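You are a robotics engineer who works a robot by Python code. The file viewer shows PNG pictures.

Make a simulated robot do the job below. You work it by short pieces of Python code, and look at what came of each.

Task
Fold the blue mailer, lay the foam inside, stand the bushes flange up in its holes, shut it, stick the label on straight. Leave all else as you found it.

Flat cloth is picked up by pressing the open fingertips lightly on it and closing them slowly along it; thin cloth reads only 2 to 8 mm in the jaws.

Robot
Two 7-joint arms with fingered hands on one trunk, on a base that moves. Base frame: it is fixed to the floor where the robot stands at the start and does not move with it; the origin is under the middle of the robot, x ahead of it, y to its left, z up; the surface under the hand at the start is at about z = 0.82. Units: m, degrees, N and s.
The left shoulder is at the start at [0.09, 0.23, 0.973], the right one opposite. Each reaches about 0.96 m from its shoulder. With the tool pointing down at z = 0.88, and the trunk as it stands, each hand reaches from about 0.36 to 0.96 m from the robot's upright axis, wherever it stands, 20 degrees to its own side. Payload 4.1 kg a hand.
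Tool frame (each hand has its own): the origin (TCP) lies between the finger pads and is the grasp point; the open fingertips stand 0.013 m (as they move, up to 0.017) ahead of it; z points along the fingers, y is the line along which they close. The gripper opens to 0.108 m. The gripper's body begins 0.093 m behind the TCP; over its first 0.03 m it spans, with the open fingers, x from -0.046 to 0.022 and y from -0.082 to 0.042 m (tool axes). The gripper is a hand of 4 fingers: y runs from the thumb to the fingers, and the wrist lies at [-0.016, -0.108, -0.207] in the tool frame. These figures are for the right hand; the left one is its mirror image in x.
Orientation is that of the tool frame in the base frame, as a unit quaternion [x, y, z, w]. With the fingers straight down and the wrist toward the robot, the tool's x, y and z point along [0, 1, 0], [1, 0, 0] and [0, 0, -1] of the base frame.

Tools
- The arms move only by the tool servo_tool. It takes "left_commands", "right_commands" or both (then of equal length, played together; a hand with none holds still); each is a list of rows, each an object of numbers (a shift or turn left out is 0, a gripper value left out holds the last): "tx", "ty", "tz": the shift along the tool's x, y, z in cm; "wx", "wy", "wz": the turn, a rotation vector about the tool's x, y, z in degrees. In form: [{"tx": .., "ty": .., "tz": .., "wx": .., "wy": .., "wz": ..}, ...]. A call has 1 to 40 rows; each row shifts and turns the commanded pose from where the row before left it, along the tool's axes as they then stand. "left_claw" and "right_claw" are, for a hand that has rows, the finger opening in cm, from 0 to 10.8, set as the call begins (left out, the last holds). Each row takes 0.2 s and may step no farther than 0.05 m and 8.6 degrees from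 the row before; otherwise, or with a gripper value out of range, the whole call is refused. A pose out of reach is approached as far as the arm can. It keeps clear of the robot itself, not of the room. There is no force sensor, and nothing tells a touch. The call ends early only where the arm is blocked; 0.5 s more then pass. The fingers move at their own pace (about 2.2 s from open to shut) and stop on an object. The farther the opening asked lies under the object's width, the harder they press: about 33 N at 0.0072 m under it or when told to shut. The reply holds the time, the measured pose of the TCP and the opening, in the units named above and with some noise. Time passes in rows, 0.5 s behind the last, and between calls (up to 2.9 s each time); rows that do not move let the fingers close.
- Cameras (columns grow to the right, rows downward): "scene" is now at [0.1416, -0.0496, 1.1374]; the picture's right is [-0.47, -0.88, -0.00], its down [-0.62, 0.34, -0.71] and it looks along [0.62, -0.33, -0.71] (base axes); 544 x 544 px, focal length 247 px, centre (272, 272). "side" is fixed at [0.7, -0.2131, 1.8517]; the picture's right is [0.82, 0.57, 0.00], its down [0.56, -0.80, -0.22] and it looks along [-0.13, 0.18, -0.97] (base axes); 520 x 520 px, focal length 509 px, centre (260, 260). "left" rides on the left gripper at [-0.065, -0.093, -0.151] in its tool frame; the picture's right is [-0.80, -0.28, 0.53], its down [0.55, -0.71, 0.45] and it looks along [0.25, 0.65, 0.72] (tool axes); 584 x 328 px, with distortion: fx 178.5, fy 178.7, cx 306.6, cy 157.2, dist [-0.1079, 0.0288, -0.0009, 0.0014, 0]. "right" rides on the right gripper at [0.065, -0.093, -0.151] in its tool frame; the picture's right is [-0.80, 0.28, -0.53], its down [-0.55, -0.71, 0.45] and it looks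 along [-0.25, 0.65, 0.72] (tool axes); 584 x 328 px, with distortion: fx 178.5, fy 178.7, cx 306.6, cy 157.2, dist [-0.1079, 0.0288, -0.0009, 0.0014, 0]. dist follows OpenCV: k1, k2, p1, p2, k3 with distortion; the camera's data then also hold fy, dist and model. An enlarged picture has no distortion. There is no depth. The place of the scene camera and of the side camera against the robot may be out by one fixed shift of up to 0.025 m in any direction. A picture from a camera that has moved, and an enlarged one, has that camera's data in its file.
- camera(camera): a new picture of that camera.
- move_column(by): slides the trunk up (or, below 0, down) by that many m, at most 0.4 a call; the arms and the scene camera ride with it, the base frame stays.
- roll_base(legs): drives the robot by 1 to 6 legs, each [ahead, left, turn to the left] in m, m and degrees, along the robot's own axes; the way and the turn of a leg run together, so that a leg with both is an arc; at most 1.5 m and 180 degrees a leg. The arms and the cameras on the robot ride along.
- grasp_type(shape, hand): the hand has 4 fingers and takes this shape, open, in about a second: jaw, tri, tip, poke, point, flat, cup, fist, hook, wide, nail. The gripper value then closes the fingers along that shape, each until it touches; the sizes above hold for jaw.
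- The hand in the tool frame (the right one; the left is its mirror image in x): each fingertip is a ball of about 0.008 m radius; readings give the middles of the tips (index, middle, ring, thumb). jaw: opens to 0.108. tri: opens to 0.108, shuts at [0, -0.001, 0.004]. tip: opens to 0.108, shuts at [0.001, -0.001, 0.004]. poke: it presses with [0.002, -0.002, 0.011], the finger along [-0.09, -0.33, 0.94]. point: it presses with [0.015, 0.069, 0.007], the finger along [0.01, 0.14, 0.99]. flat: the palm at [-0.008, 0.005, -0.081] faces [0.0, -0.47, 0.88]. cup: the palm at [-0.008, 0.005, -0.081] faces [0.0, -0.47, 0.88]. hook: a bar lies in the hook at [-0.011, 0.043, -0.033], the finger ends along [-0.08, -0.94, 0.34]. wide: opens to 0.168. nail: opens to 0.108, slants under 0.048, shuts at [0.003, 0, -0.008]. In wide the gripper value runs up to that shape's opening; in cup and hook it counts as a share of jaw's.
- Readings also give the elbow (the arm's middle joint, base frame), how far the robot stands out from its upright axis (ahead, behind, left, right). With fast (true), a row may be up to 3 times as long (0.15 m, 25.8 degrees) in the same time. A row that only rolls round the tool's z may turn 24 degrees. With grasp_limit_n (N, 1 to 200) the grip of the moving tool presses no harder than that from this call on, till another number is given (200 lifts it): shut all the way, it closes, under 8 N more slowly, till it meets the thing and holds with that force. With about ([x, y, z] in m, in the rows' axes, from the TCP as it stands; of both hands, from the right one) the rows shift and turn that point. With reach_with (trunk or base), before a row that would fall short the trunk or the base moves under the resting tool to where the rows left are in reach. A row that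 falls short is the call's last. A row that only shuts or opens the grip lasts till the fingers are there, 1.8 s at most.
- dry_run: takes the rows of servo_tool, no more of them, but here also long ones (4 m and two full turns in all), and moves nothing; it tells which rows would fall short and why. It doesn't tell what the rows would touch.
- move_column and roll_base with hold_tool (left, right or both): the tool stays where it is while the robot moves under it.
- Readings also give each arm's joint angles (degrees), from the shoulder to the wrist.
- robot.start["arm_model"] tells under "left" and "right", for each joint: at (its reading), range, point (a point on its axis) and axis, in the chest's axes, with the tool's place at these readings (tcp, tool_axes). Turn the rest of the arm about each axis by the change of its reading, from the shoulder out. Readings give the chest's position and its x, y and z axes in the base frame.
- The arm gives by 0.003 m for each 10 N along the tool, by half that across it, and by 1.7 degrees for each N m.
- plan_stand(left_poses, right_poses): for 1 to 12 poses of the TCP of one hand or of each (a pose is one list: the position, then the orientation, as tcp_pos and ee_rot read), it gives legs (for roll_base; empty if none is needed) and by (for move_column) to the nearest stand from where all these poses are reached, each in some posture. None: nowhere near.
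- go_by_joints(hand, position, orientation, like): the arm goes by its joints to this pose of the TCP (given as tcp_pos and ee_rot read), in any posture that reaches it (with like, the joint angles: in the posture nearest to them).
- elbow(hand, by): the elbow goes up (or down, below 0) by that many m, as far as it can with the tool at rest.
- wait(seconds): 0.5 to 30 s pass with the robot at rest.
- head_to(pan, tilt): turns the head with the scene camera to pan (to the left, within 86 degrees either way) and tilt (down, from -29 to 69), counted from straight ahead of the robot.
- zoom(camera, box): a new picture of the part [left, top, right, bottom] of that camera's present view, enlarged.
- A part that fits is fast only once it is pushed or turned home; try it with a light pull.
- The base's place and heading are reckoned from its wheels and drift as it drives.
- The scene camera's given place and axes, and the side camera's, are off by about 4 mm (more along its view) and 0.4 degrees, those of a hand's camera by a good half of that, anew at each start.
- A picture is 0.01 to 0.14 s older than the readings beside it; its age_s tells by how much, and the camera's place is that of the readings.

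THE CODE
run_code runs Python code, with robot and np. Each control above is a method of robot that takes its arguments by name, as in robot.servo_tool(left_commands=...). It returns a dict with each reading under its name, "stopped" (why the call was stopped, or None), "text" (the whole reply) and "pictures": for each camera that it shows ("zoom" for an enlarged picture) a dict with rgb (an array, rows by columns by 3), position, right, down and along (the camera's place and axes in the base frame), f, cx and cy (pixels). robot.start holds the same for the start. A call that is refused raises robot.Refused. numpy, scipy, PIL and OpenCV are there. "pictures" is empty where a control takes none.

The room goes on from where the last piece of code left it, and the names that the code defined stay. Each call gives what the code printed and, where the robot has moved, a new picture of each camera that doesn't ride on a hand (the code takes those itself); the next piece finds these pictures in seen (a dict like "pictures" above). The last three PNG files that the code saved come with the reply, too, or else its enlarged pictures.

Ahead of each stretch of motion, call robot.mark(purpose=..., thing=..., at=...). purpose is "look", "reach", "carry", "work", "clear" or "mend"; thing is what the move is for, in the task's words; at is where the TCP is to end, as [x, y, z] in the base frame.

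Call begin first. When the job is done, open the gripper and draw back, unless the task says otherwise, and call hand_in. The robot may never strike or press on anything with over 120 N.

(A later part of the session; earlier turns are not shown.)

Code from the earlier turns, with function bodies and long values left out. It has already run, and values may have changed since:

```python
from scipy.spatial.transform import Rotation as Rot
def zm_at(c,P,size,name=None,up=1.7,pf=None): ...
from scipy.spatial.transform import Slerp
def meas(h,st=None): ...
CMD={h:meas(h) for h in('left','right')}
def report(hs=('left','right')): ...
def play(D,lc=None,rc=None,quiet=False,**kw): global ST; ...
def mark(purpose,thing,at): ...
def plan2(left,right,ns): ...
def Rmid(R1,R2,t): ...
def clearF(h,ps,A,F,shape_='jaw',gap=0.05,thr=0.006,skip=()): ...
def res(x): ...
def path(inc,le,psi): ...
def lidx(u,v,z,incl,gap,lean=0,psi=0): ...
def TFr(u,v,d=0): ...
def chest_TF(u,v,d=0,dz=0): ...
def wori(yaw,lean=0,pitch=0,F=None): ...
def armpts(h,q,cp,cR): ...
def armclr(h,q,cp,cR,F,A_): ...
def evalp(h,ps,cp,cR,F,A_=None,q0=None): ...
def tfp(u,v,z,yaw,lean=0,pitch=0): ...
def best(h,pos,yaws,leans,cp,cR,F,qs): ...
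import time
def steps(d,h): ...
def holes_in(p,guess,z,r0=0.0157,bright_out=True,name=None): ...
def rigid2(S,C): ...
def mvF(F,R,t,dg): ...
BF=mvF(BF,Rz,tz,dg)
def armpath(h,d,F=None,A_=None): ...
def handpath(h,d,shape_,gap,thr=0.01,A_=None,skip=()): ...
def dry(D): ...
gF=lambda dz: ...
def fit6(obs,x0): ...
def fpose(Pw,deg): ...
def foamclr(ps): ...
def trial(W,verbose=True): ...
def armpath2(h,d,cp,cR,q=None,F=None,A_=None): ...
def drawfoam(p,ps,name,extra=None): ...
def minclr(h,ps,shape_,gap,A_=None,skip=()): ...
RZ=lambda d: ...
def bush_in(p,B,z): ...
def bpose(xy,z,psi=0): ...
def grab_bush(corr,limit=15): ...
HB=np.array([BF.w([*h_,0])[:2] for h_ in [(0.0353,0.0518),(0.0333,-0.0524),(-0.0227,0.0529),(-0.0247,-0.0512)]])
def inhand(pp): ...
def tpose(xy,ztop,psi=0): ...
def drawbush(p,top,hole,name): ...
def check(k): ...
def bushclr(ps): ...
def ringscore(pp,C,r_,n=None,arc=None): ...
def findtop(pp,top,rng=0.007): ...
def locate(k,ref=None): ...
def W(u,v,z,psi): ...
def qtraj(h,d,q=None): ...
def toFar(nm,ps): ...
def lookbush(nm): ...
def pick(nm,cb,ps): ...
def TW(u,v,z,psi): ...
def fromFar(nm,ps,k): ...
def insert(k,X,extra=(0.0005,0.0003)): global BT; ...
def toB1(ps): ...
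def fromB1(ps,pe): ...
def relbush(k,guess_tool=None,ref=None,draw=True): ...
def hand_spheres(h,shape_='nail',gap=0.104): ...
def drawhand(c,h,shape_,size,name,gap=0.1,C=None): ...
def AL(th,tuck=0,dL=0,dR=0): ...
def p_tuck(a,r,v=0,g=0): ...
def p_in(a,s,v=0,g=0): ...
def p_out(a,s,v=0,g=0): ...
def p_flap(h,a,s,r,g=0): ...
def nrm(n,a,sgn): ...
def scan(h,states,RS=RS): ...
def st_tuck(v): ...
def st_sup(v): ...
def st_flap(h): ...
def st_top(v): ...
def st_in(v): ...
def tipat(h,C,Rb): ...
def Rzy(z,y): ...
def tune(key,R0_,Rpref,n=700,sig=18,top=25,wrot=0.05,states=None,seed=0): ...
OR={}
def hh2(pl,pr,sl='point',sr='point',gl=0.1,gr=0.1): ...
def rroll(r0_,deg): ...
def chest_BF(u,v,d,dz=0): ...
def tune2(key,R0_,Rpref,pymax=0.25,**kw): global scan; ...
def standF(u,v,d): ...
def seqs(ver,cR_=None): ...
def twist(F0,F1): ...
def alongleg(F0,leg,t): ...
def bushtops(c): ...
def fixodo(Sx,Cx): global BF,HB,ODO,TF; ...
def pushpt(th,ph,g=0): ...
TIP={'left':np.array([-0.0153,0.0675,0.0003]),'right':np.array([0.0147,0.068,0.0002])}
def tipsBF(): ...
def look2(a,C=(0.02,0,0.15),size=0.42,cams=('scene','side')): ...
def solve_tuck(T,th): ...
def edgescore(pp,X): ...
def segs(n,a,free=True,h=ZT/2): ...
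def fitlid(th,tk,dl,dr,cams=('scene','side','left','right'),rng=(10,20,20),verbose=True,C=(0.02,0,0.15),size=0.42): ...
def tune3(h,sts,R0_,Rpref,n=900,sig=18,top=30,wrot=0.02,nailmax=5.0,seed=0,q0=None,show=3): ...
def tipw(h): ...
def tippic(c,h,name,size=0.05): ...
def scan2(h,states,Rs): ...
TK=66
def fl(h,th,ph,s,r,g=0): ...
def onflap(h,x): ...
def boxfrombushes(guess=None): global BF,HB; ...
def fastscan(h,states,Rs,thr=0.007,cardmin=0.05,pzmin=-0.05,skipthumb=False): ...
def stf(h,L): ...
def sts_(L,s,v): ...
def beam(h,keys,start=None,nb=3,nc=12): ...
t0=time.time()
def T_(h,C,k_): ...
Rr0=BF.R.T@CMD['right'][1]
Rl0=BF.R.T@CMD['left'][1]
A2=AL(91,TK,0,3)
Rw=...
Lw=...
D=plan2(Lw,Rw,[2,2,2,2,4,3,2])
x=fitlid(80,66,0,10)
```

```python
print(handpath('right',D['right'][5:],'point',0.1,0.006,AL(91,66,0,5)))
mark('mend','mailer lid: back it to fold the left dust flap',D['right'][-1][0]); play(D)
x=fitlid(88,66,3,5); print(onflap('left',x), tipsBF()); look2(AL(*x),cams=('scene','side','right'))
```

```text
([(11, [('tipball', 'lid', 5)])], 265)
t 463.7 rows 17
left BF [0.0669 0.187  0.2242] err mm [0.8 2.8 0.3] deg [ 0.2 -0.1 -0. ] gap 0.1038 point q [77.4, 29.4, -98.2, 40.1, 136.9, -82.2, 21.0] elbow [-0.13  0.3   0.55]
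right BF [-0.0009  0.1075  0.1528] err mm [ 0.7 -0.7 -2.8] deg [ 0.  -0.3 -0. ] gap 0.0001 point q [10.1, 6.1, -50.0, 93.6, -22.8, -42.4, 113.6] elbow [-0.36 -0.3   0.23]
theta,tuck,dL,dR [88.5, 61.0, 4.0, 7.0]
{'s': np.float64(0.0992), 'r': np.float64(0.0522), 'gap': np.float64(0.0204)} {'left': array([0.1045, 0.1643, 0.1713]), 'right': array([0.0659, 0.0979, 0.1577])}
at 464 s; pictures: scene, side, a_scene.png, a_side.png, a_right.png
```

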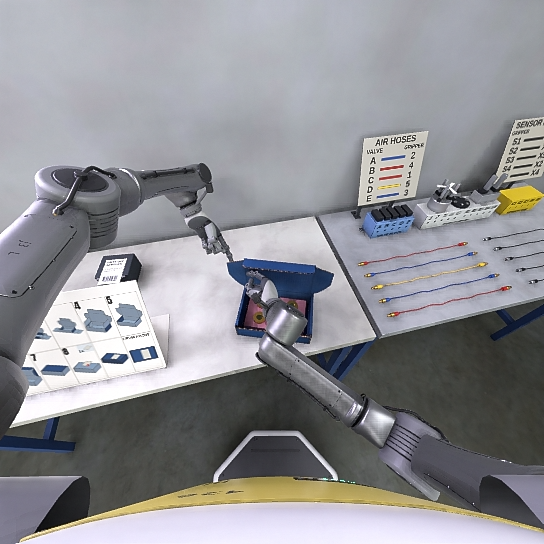

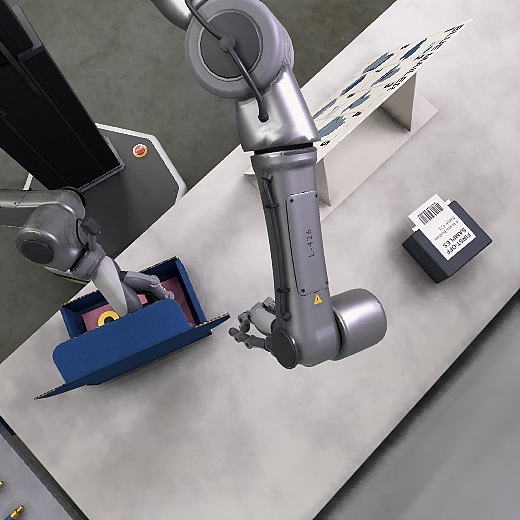

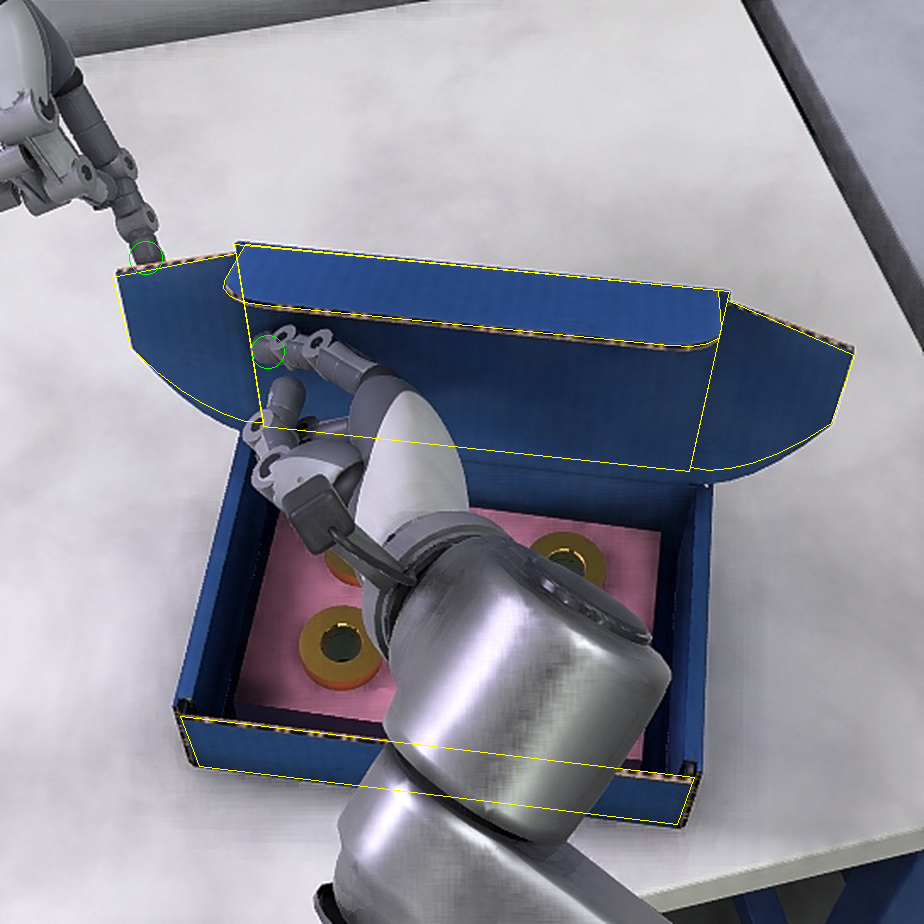

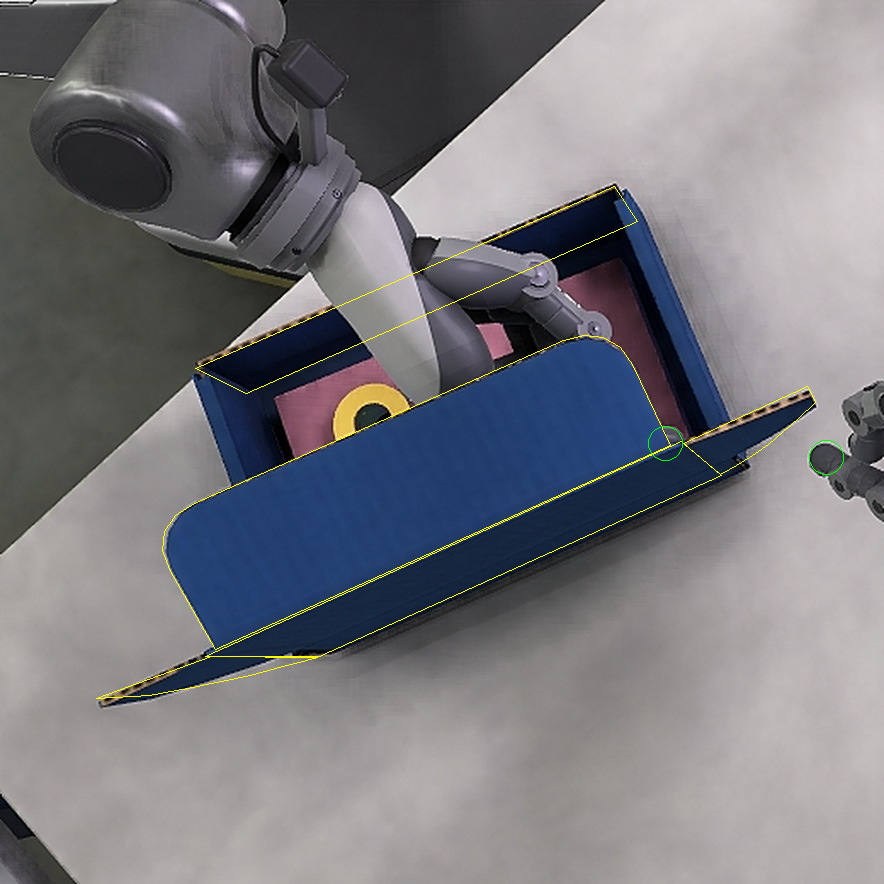

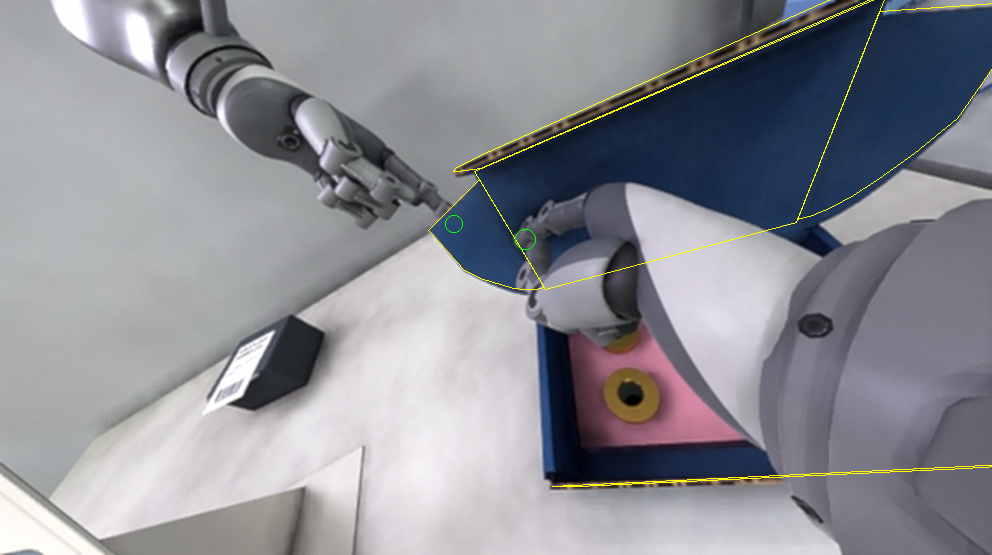

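```python
for d_ in (60,70,80,85,90,100): print(d_,clearF('right',meas('right'),AL(87,62,d_,5),BF,'point',0.1,0.012))
print(p_in(AL(88.5),0.087,0.098),p_in(AL(87),0.087,0.098))
def Rs(a,b,t): return Slerp([0,1],Rot.from_matrix([a,b]))([t]).as_matrix()[0]
phis=[0,12,24,36,48,60,72,84]; rr=[0.051,0.051,0.050,0.049,0.047,0.045,0.043,0.041]
W=[T_('left',p_flap('left',AL(87,62,p),0.1,r),Rs(OR['L1'],OR['L2'],min(1,p/110))) for p,r in zip(phis,rr)]
D=plan2(W,None,[2]+[1]*7); print(dry(D),steps(D['left'],'left'))
for w,p in zip(W,phis): print(p,BF.l(w[0]+w[1]@TIP['left']).round(3),clearF('left',w,AL(87,62,p,5),BF,'point',0.1,0.008),hh2(w,CMD['right']))
# later part
for p,r in [(96,0.04),(110,0.04),(122,0.04),(134,0.04)]:
    w=T_('left',p_flap('left',AL(88,62,p),0.1,r),'L2'); print(p,BF.l(w[0]+w[1]@TIP['left']).round(3),clearF('left',w,AL(88,62,p,5),BF,'point',0.1,0.008))
```

```text
60 [('index', 'lid', 2), ('tipball', 'lid', -1), ('tipball', 'dL', 8)]
70 [('index', 'lid', 2), ('tipball', 'lid', -1), ('tipball', 'dL', 8)]
80 [('index', 'lid', 2), ('tipball', 'lid', -1), ('tipball', 'dL', 7)]
85 [('index', 'lid', 2), ('tipball', 'lid', -1), ('tipball', 'dL', 7)]
90 [('index', 'lid', 2), ('thumb', 'dL', 10), ('tipball', 'lid', -1), ('tipball', 'dL', 6)]
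100 [('index', 'lid', 2), ('thumb', 'dL', 1), ('tipball', 'lid', -1), ('tipball', 'dL', 5)]
[0.0694 0.098  0.1582] [0.0672 0.098  0.1579]
every row is in reach (np.float64(0.013), np.float64(2.6))
0 [0.085 0.161 0.172] [('tipball', 'dL', 2)] 53
12 [0.074 0.162 0.171] [('tipball', 'dL', 2)] 52
24 [0.064 0.16  0.171] [('tipball', 'dL', 2)] 49
36 [0.054 0.156 0.17 ] [('tipball', 'dL', 2)] 46
48 [0.047 0.149 0.17 ] [('tipball', 'dL', 2)] 42
60 [0.041 0.142 0.17 ] [('tipball', 'dL', 2)] 37
72 [0.037 0.133 0.169] [('tipball', 'dL', 2)] 32
84 [0.035 0.125 0.169] [('tipball', 'dL', 1)] 27
96 [0.035 0.116 0.17 ] [('index', 'dL', 8), ('tipball', 'dL', 1)]
110 [0.035 0.106 0.17 ] [('index', 'dL', 5), ('tipball', 'dL', 0)]
122 [0.037 0.098 0.17 ] [('index', 'dL', 3), ('tipball', 'dL', 0)]
134 [0.04 0.09 0.17] [('index', 'dL', 0), ('tipball', 'dL', -1)]
at 464 s; pictures: scene, side
```

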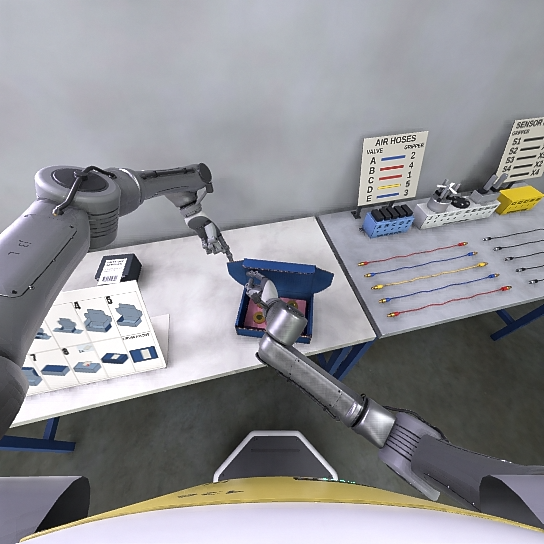

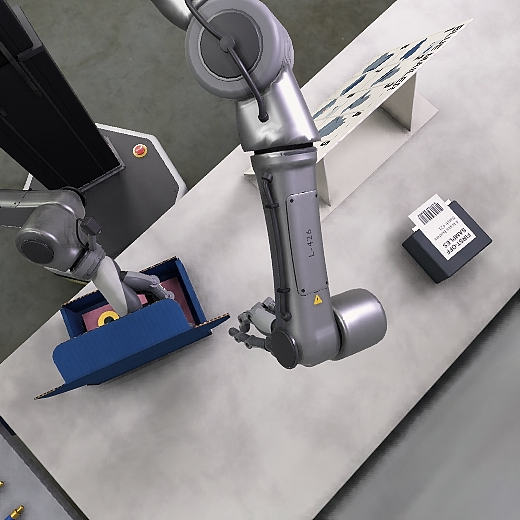

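```python
mark('work','mailer: fold the left dust flap',D['left'][-1][0]); play(D)
x=fitlid(87,62,76,5); print(onflap('left',x), tipsBF()); look2(AL(*x),cams=('scene','side','right'))
```

```text
t 466.0 rows 9
left BF [-0.0135  0.16    0.2074] err mm [1.  5.  0.2] deg [-0.2  0.  -0.1] gap 0.1038 point q [75.3, 50.1, -100.9, 82.1, 141.2, -48.7, 21.4] elbow [-0.2   0.42  0.59]
theta,tuck,dL,dR [89.5, 63.0, 76.0, 8.0]
{'s': np.float64(0.0978), 'r': np.float64(0.0467), 'gap': np.float64(-0.0004)} {'left': array([0.0361, 0.1313, 0.1689]), 'right': array([0.0686, 0.096 , 0.1586])}
at 466 s; pictures: scene, side, a_scene.png, a_side.png, a_right.png
```

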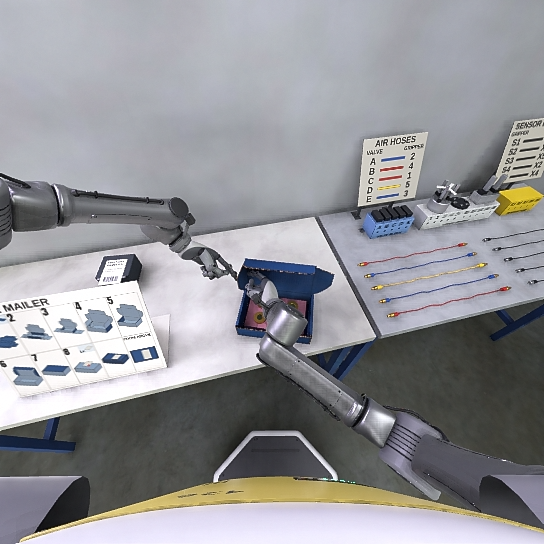

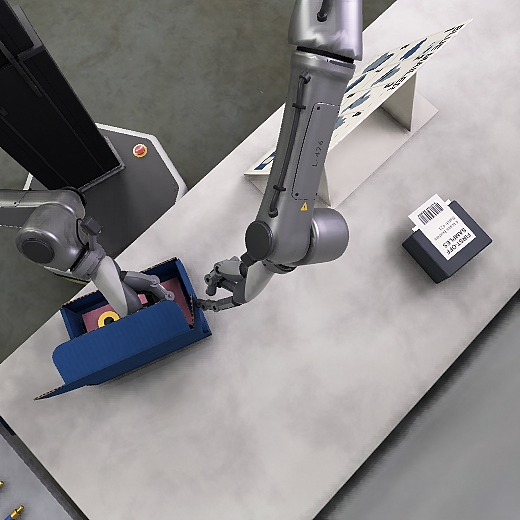

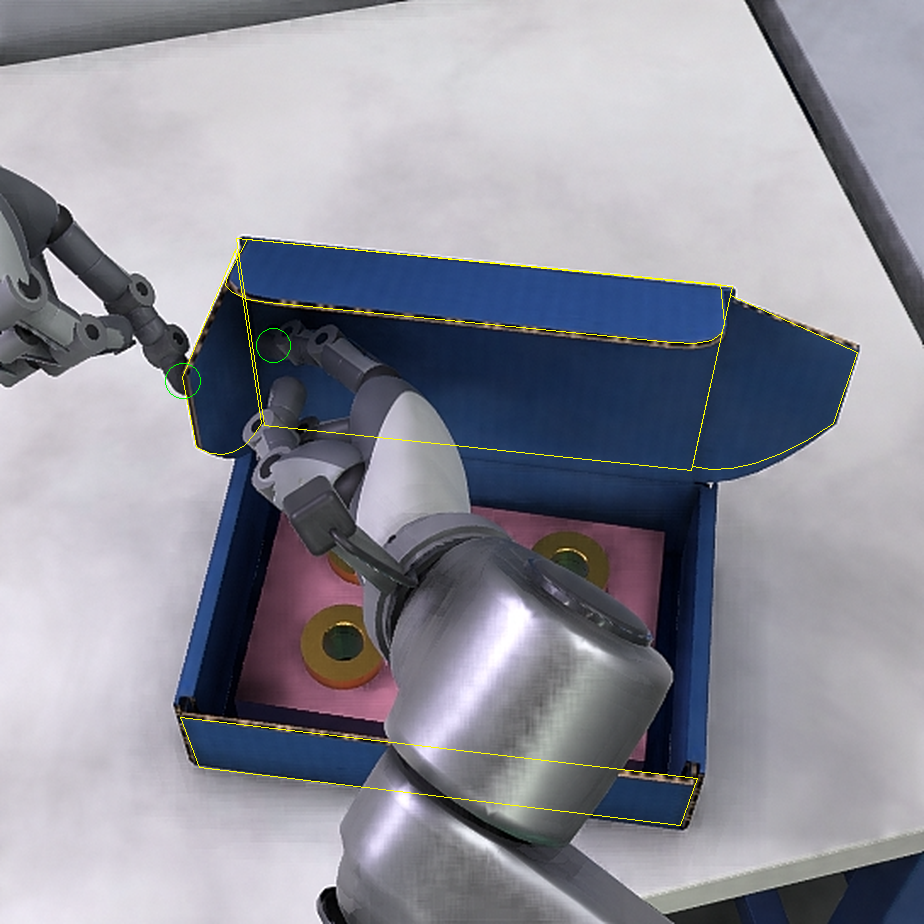

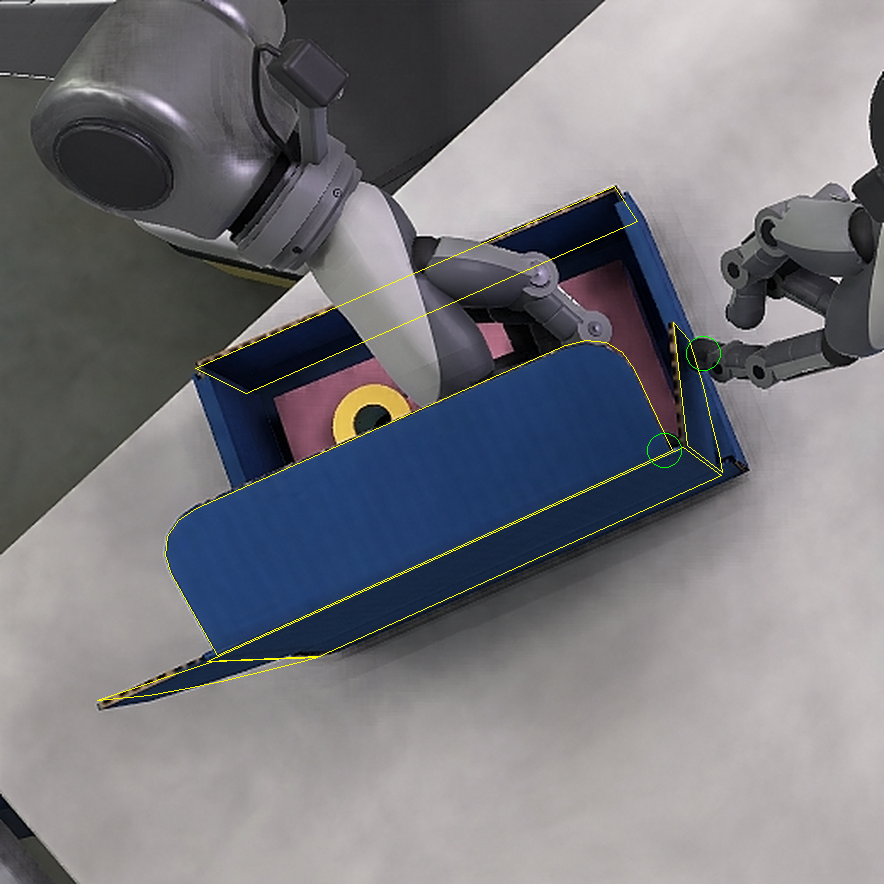

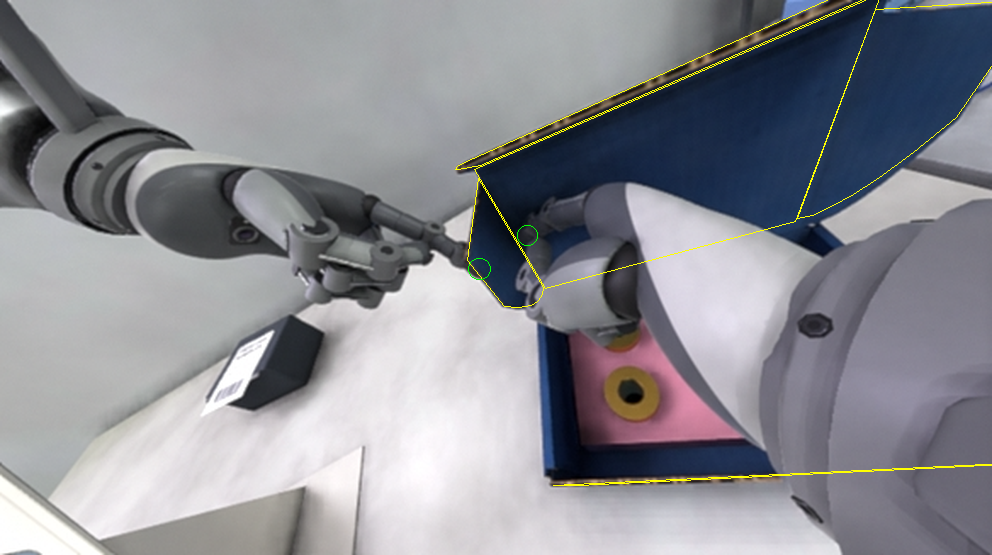

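```python
pp=zm_at('scene',BF.w([0.0,0,0.04]),0.26)
for h_ in HB:
    r=findtop(pp,np.array([*h_,0.82+0.0427]),0.008); print(BF.l([*h_,0.86]).round(3),r[0],(BF.R.T@np.array([*(r[1][:2]-h_),0])*1000).round(1))
WL=[T_('left',p_flap('left',AL(89,62,p),0.1,r)+np.array([0,-0.002,0]),Rs(OR['L1'],OR['L2'],min(1,p/110))) for p,r in ((92,0.043),(100,0.044))]
WR=[T_('right',p_in(AL(88.5),0.091,v),'R1') for v in (0.0995,0.100)]
D=plan2(WL,WR,[1,1]); print(dry(D),hh2(D['left'][-1],D['right'][-1]),clearF('right',D['right'][-1],AL(89,62,93,5),BF,'point',0.1,0.012))
```

```text
[0.034 0.052 0.04 ] 41.409030569929655 [-4.3 -0.   0. ]
[ 0.032 -0.053  0.04 ] 48.332785647316676 [0.4 0.  0. ]
[-0.024  0.053  0.04 ] 59.198233330082445 [0.7 0.6 0. ]
[-0.025 -0.05   0.04 ] 47.396781269232534 [ 6.5 -1.8  0. ]
every row is in reach 12 [('index', 'lid', 3), ('thumb', 'dL', 6), ('tipball', 'lid', 0), ('tipball', 'dL', 3)]
at 466 s; pictures: scene, side, 2859_zoom.png
```

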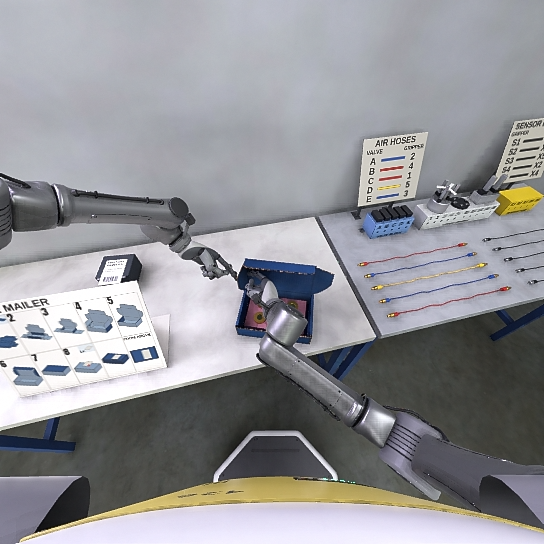

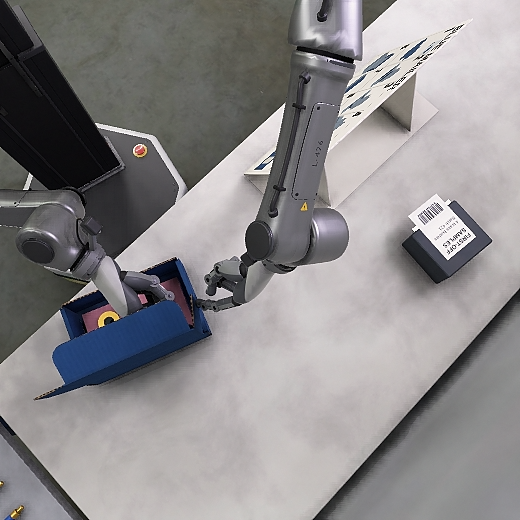

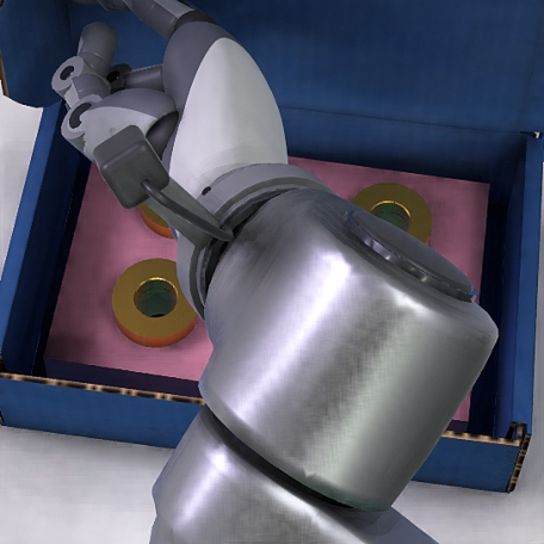

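```python
WL=[T_('left',p_flap('left',AL(89,62,p),0.1,r),Rs(OR['L1'],OR['L2'],min(1,p/110))) for p,r in ((93,0.043),(102,0.044))]
WR=[T_('right',p_in(AL(88.5),0.091,v),'R1') for v in (0.099,0.099)]
D=plan2(WL,WR,[1,1]); mark('work','mailer: fold the left dust flap',D['left'][-1][0]); play(D)
x=fitlid(89,62,92,5); print(onflap('left',x), tipsBF()); look2(AL(*x),cams=('scene','side'))
pp=zm_at('scene',BF.w([0.0,0,0.04]),0.26)
for h_ in HB[1:3]:
    r=findtop(pp,np.array([*h_,0.82+0.0427]),0.008); print(BF.l([*h_,0.86]).round(3),r[0],(BF.R.T@np.array([*(r[1][:2]-h_),0])*1000).round(1))
```

```text
t 466.9 rows 2
left BF [-0.0193  0.1472  0.2045] err mm [-0.5  4.9 -0.4] deg [-0.   0.1 -0.5] gap 0.1038 point q [72.9, 51.4, -98.3, 85.2, 140.0, -45.3, 21.5] elbow [-0.21  0.43  0.58]
right BF [0.0009 0.1093 0.155 ] err mm [ 0.2  0.1 -1.9] deg [-0.1 -0.3  0. ] gap 0.0001 point q [10.5, 6.4, -50.1, 93.3, -22.7, -42.2, 114.1] elbow [-0.36 -0.3   0.24]
theta,tuck,dL,dR [90.0, 63.0, 97.0, 10.0]
{'s': np.float64(0.0973), 'r': np.float64(0.0457), 'gap': np.float64(0.0018)} {'left': array([0.0328, 0.1168, 0.1687]), 'right': array([0.0694, 0.0979, 0.1607])}
[ 0.032 -0.053  0.04 ] 47.90740449563563 [ 1.  -0.8  0. ]
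[-0.024  0.053  0.04 ] 59.65514403217465 [1.  0.6 0. ]
at 467 s; pictures: scene, side, a_scene.png, a_side.png
```

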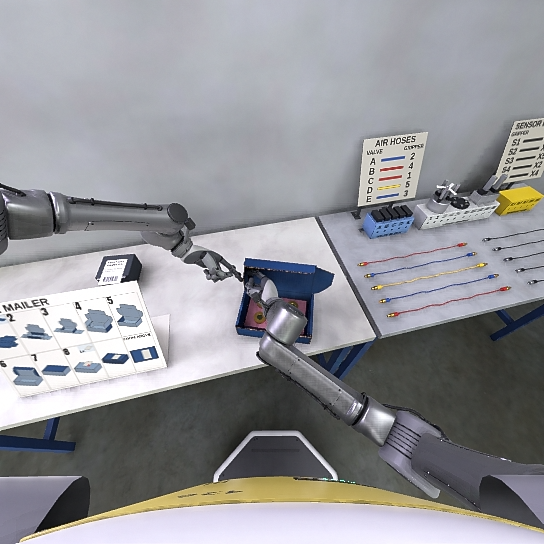

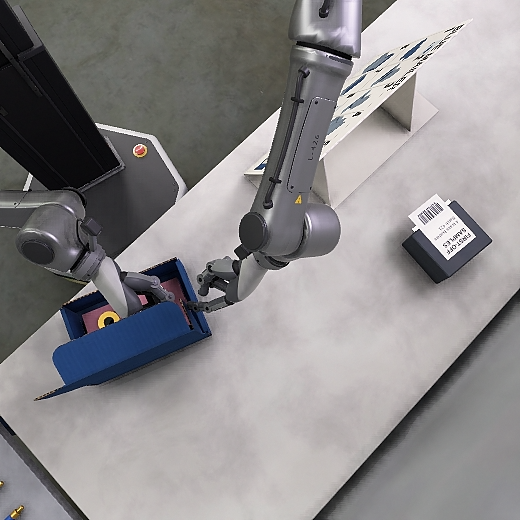

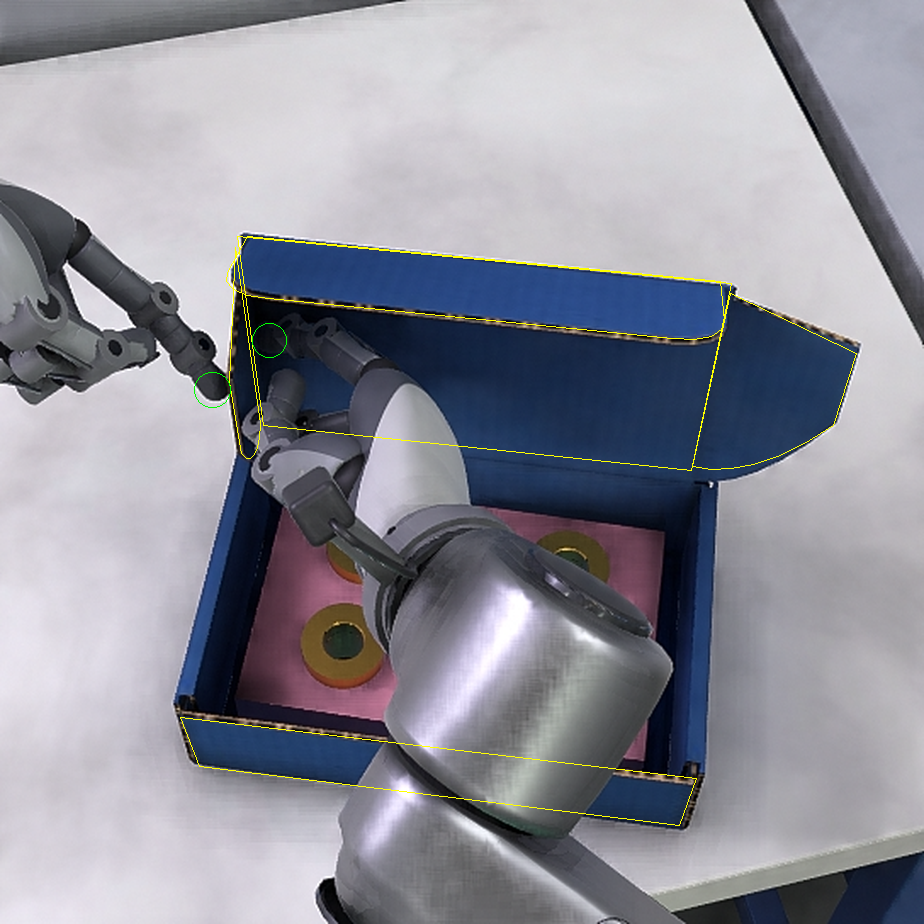

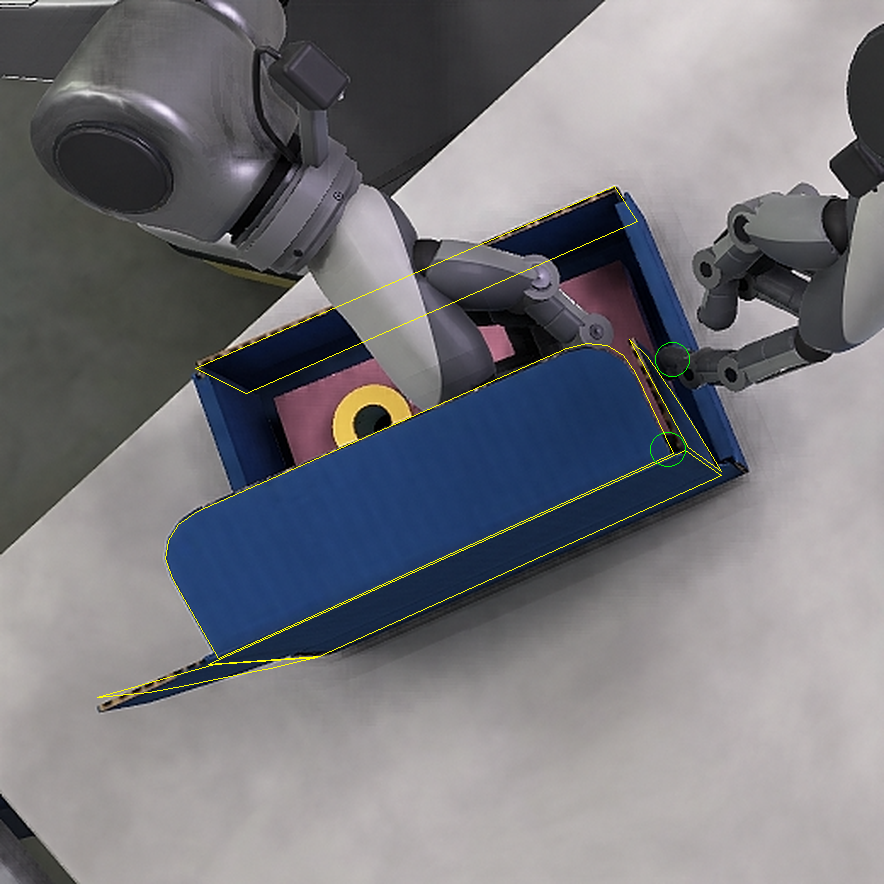

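```python
WR=[T_('right',np.array(c),Rs(OR['R1'],OR['R2'],t)) for c,t in (((0.060,0.085,0.162),0),((0.045,0.05,0.165),0.08),((0.03,0.005,0.17),0.25))]
D=plan2(None,WR,[1,1,1]); print(dry(D),steps(D['right'],'right'),handpath('right',D['right'],'point',0.1,0.008,AL(89,63,97,5)))
mark('clear','mailer lid: take the backing finger away',D['right'][-1][0]); play(D); report(['left'])
x=fitlid(89,62,95,5); print(onflap('left',x), tipsBF()); look2(AL(*x),cams=('scene','side'))
def bushshift():
    pp=zm_at('scene',BF.w([0.0,0,0.04]),0.26)
    for h_ in HB:
        r=findtop(pp,np.array([*h_,0.82+0.0427]),0.008); print(BF.l([*h_,0.86]).round(3),round(r[0]),(BF.R.T@np.array([*(r[1][:2]-h_),0])*1000).round(1))
bushshift()
```

```text
every row is in reach (np.float64(0.0518), np.float64(4.9)) ([], 276)
Traceback (most recent call last):
  File "code296", line 3, in <module>
    mark('clear','mailer lid: take the backing finger away',D['right'][-1][0]); play(D); report(['left'])
                                                                                ~~~~^^^
  File "code16", line 48, in play
    ST=robot.servo_tool(**a,**kw)
Refused: row 3 steps farther than a row can; nothing moved
at 467 s; pictures: scene, side
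```

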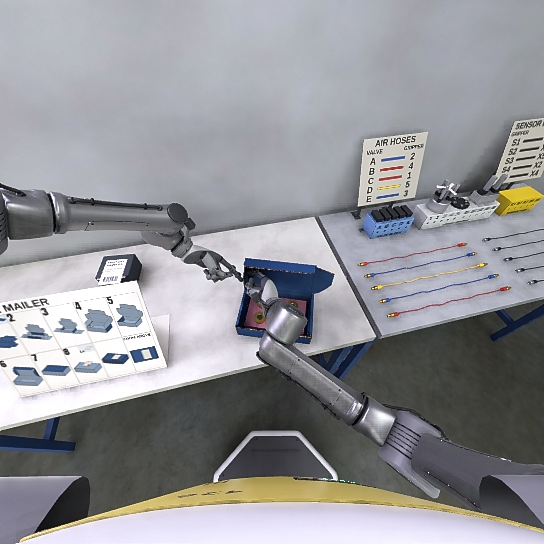

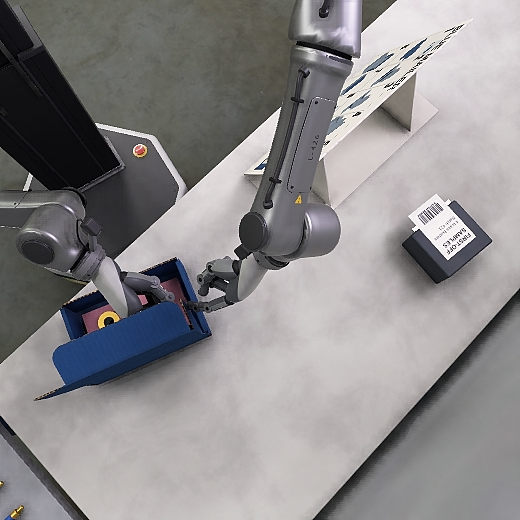

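```python
D=plan2(None,WR,[1,1,2]); print(steps(D['right'],'right'))
mark('clear','mailer lid: take the backing finger away',D['right'][-1][0]); play(D); report(['left'])
x=fitlid(89,62,95,5); print(onflap('left',x), tipsBF()); look2(AL(*x),cams=('scene','side'))
def bushshift():
    pp=zm_at('scene',BF.w([0.0,0,0.04]),0.26)
    for h_ in HB:
        r=findtop(pp,np.array([*h_,0.82+0.0427]),0.008); print(BF.l([*h_,0.86]).round(3),round(r[0]),(BF.R.T@np.array([*(r[1][:2]-h_),0])*1000).round(1))
bushshift()
```

```text
(np.float64(0.0402), np.float64(2.5))
t 468.4 rows 4
right BF [-0.0395  0.008   0.1608] err mm [-0.5 -0.7 -1.4] deg [-0.2 -0.  -0.1] gap 0.1036 point q [2.7, 22.8, -49.5, 107.1, -16.6, -31.7, 112.3] elbow [-0.39 -0.42  0.24]
left BF [-0.0194  0.1465  0.2049] err mm [-0.6  4.2 -0. ] deg [-0.2 -0.2 -0. ] gap 0.1038 point q [72.8, 51.8, -97.9, 85.5, 140.2, -45.1, 21.1] elbow [-0.2   0.43  0.58]
theta,tuck,dL,dR [90.0, 64.0, 96.0, 9.0]
{'s': np.float64(0.0992), 'r': np.float64(0.0471), 'gap': np.float64(0.0002)} {'left': array([0.0318, 0.1159, 0.1707]), 'right': array([0.0294, 0.0036, 0.1688])}
[0.034 0.052 0.04 ] 60 [ 2.1 -1.   0. ]
[ 0.032 -0.053  0.04 ] 43 [ 8.2 -5.2  0. ]
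[-0.024  0.053  0.04 ] 60 [1.6 0.6 0. ]
[-0.025 -0.05   0.04 ] 59 [0.7 0.  0. ]
at 468 s; pictures: scene, side, a_scene.png, a_side.png
```

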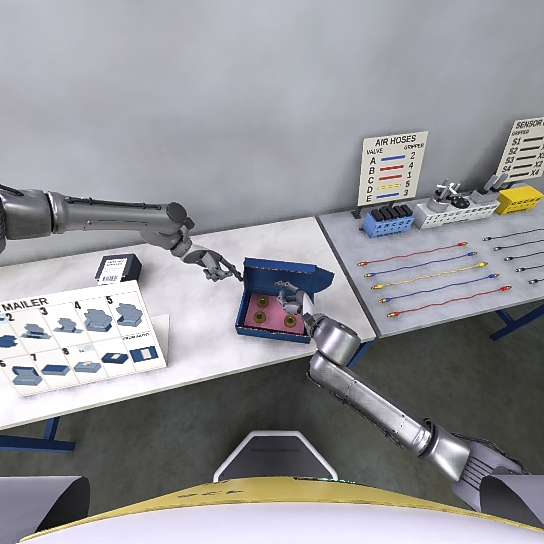

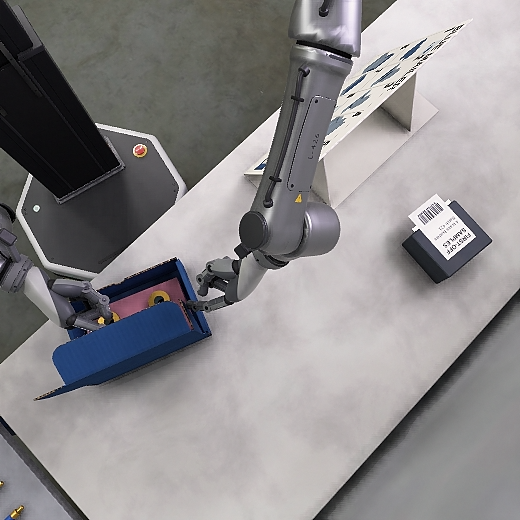

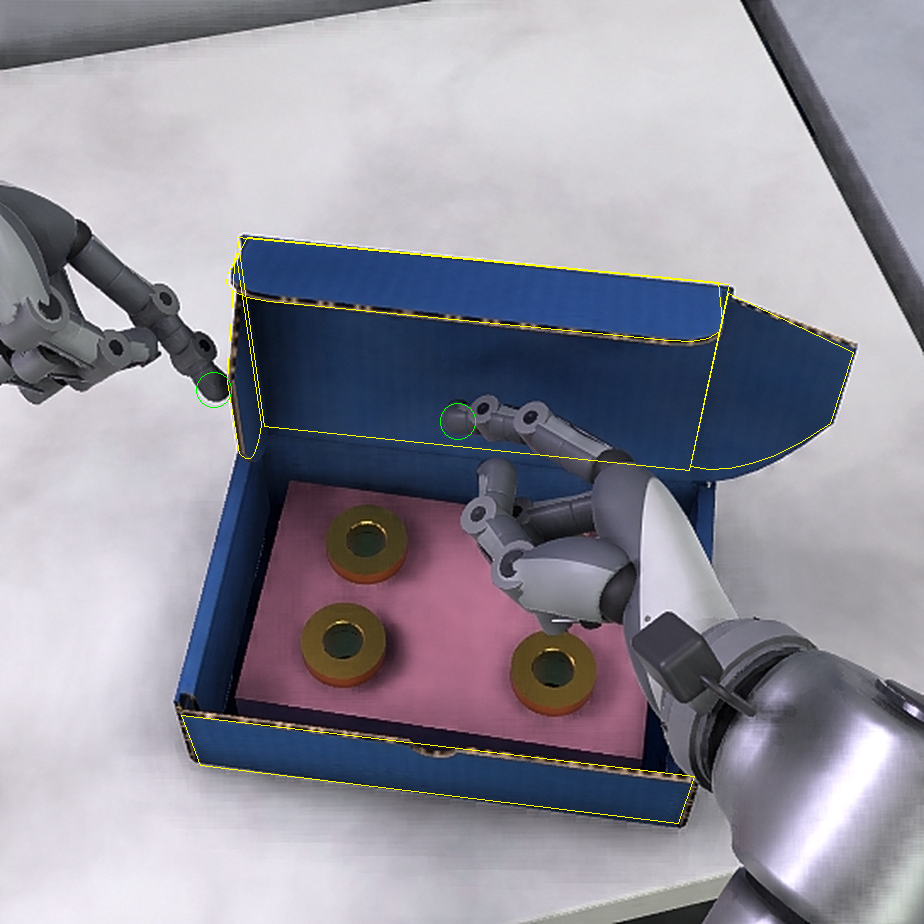

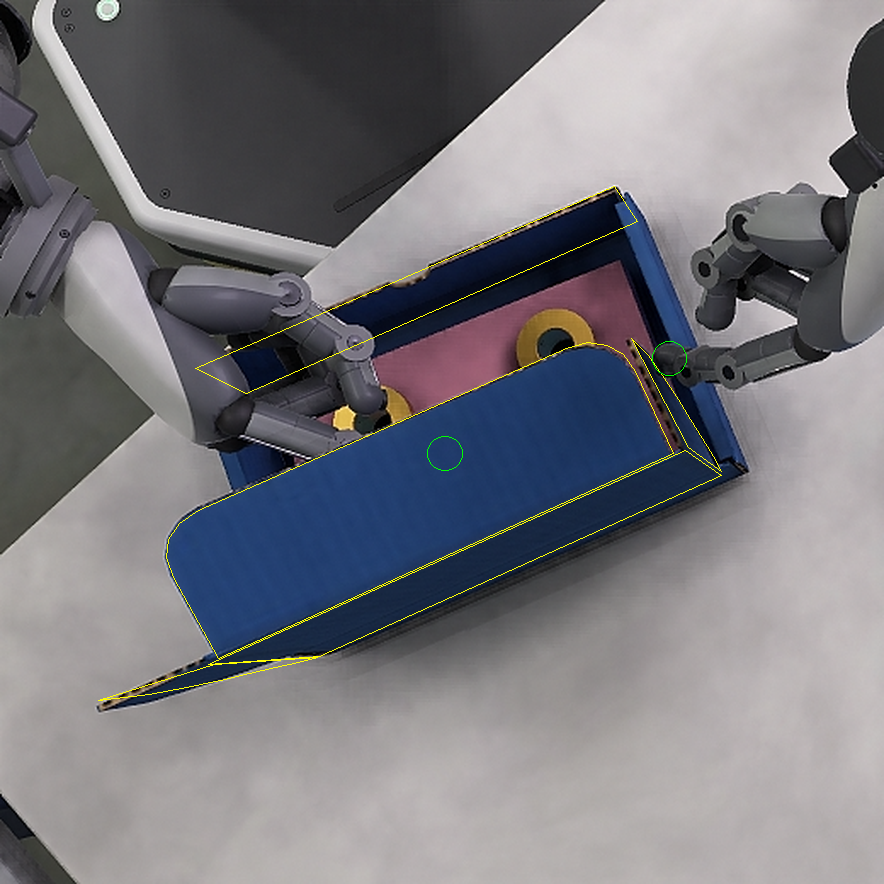

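```python
WL=[T_('left',p_flap('left',AL(90,63,p),0.1,r),'L2') for p,r in ((112,0.044),(122,0.043),(132,0.042))]
WR=[T_('right',np.array(c),Rs(OR['R1'],OR['R2'],t)) for c,t in (((0.018,-0.06,0.174),0.5),((0.015,-0.13,0.176),0.8),((0.035,-0.178,0.175),1),((0.07,-0.197,0.172),1),((0.098,-0.18,0.17),1),((0.103,-0.161,0.17),1))]
DR=plan2(None,WR,[2,2,2,1,1,1])['right']; DL=plan2(WL,None,[2,2,2])['left']
D={'left':DL+[DL[-1]]*(len(DR)-len(DL)),'right':DR}
print(dry(D),steps(D['right'],'right'),handpath('right',DR,'point',0.1,0.008,AL(90,63,97,5)),handpath('right',DR,'point',0.1,0.008,AL(95,63,97,3)))
print([BF.l(p[0]+p[1]@TIP['right']).round(3).tolist() for p in DR])
print(clearF('left',DL[-1],AL(90,63,127,5),BF,'point',0.1,0.008))
```

```text
every row is in reach (np.float64(0.0407), np.float64(4.4)) ([], 386) ([(8, [('tipball', 'dR', 8)])], 386)
[[0.023, -0.027, 0.172], [0.018, -0.06, 0.174], [0.013, -0.097, 0.175], [0.015, -0.13, 0.176], [0.023, -0.155, 0.176], [0.035, -0.178, 0.175], [0.07, -0.197, 0.172], [0.098, -0.18, 0.17], [0.103, -0.161, 0.17]]
[('index', 'dL', -2), ('tipball', 'dL', -4)]
at 468 s; pictures: scene, side
```

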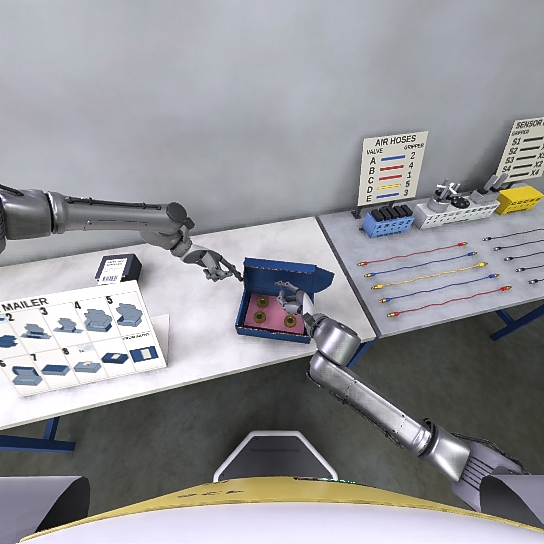

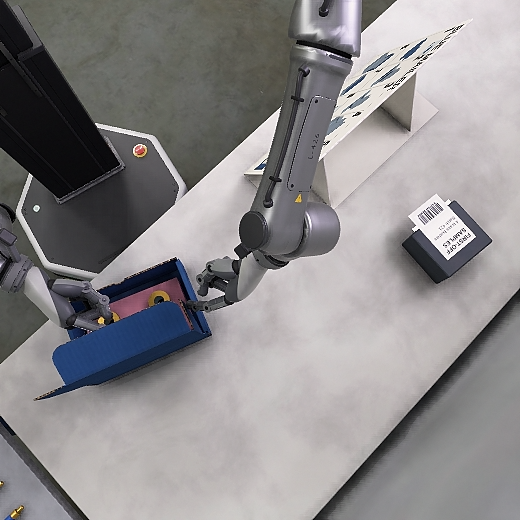

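```python
D={'left':DL+[DL[-1]],'right':DR[:7]}
mark('work','mailer: crease the left dust flap',D['left'][-1][0]); play(D)
x=fitlid(91,63,124,5); print(onflap('left',x), tipsBF()); look2(AL(*x),cams=('scene','side')); bushshift()
```

```text
t 470.9 rows 7
left BF [-0.0112  0.1251  0.2038] err mm [-0.2  4.  -0.3] deg [ 0.3  0.1 -0.1] gap 0.1038 point q [72.3, 49.9, -96.8, 85.0, 139.9, -43.7, 21.7] elbow [-0.2   0.42  0.57]
right BF [ 0.0053 -0.2111  0.1512] err mm [ 1.1  0.2 -3.2] deg [ 0.3 -0.2  0.1] gap 0.1036 point q [8.2, 51.1, -49.8, 86.8, 0.6, 26.4, 114.2] elbow [-0.34 -0.56  0.35]
theta,tuck,dL,dR [91.5, 62.0, 124.0, 8.0]
{'s': np.float64(0.0983), 'r': np.float64(0.0438), 'gap': np.float64(-0.0006)} {'left': array([0.0404, 0.0939, 0.1708]), 'right': array([ 0.0711, -0.197 ,  0.1686])}
[0.034 0.052 0.04 ] 60 [ 1.3 -1.3  0. ]
[ 0.032 -0.053  0.04 ] 60 [ 0.6 -0.7  0. ]
[-0.024  0.053  0.04 ] 60 [ 0.9 -0.2  0. ]
[-0.025 -0.05   0.04 ] 60 [ 0.2 -1.2  0. ]
at 471 s; pictures: scene, side, a_scene.png, a_side.png
```

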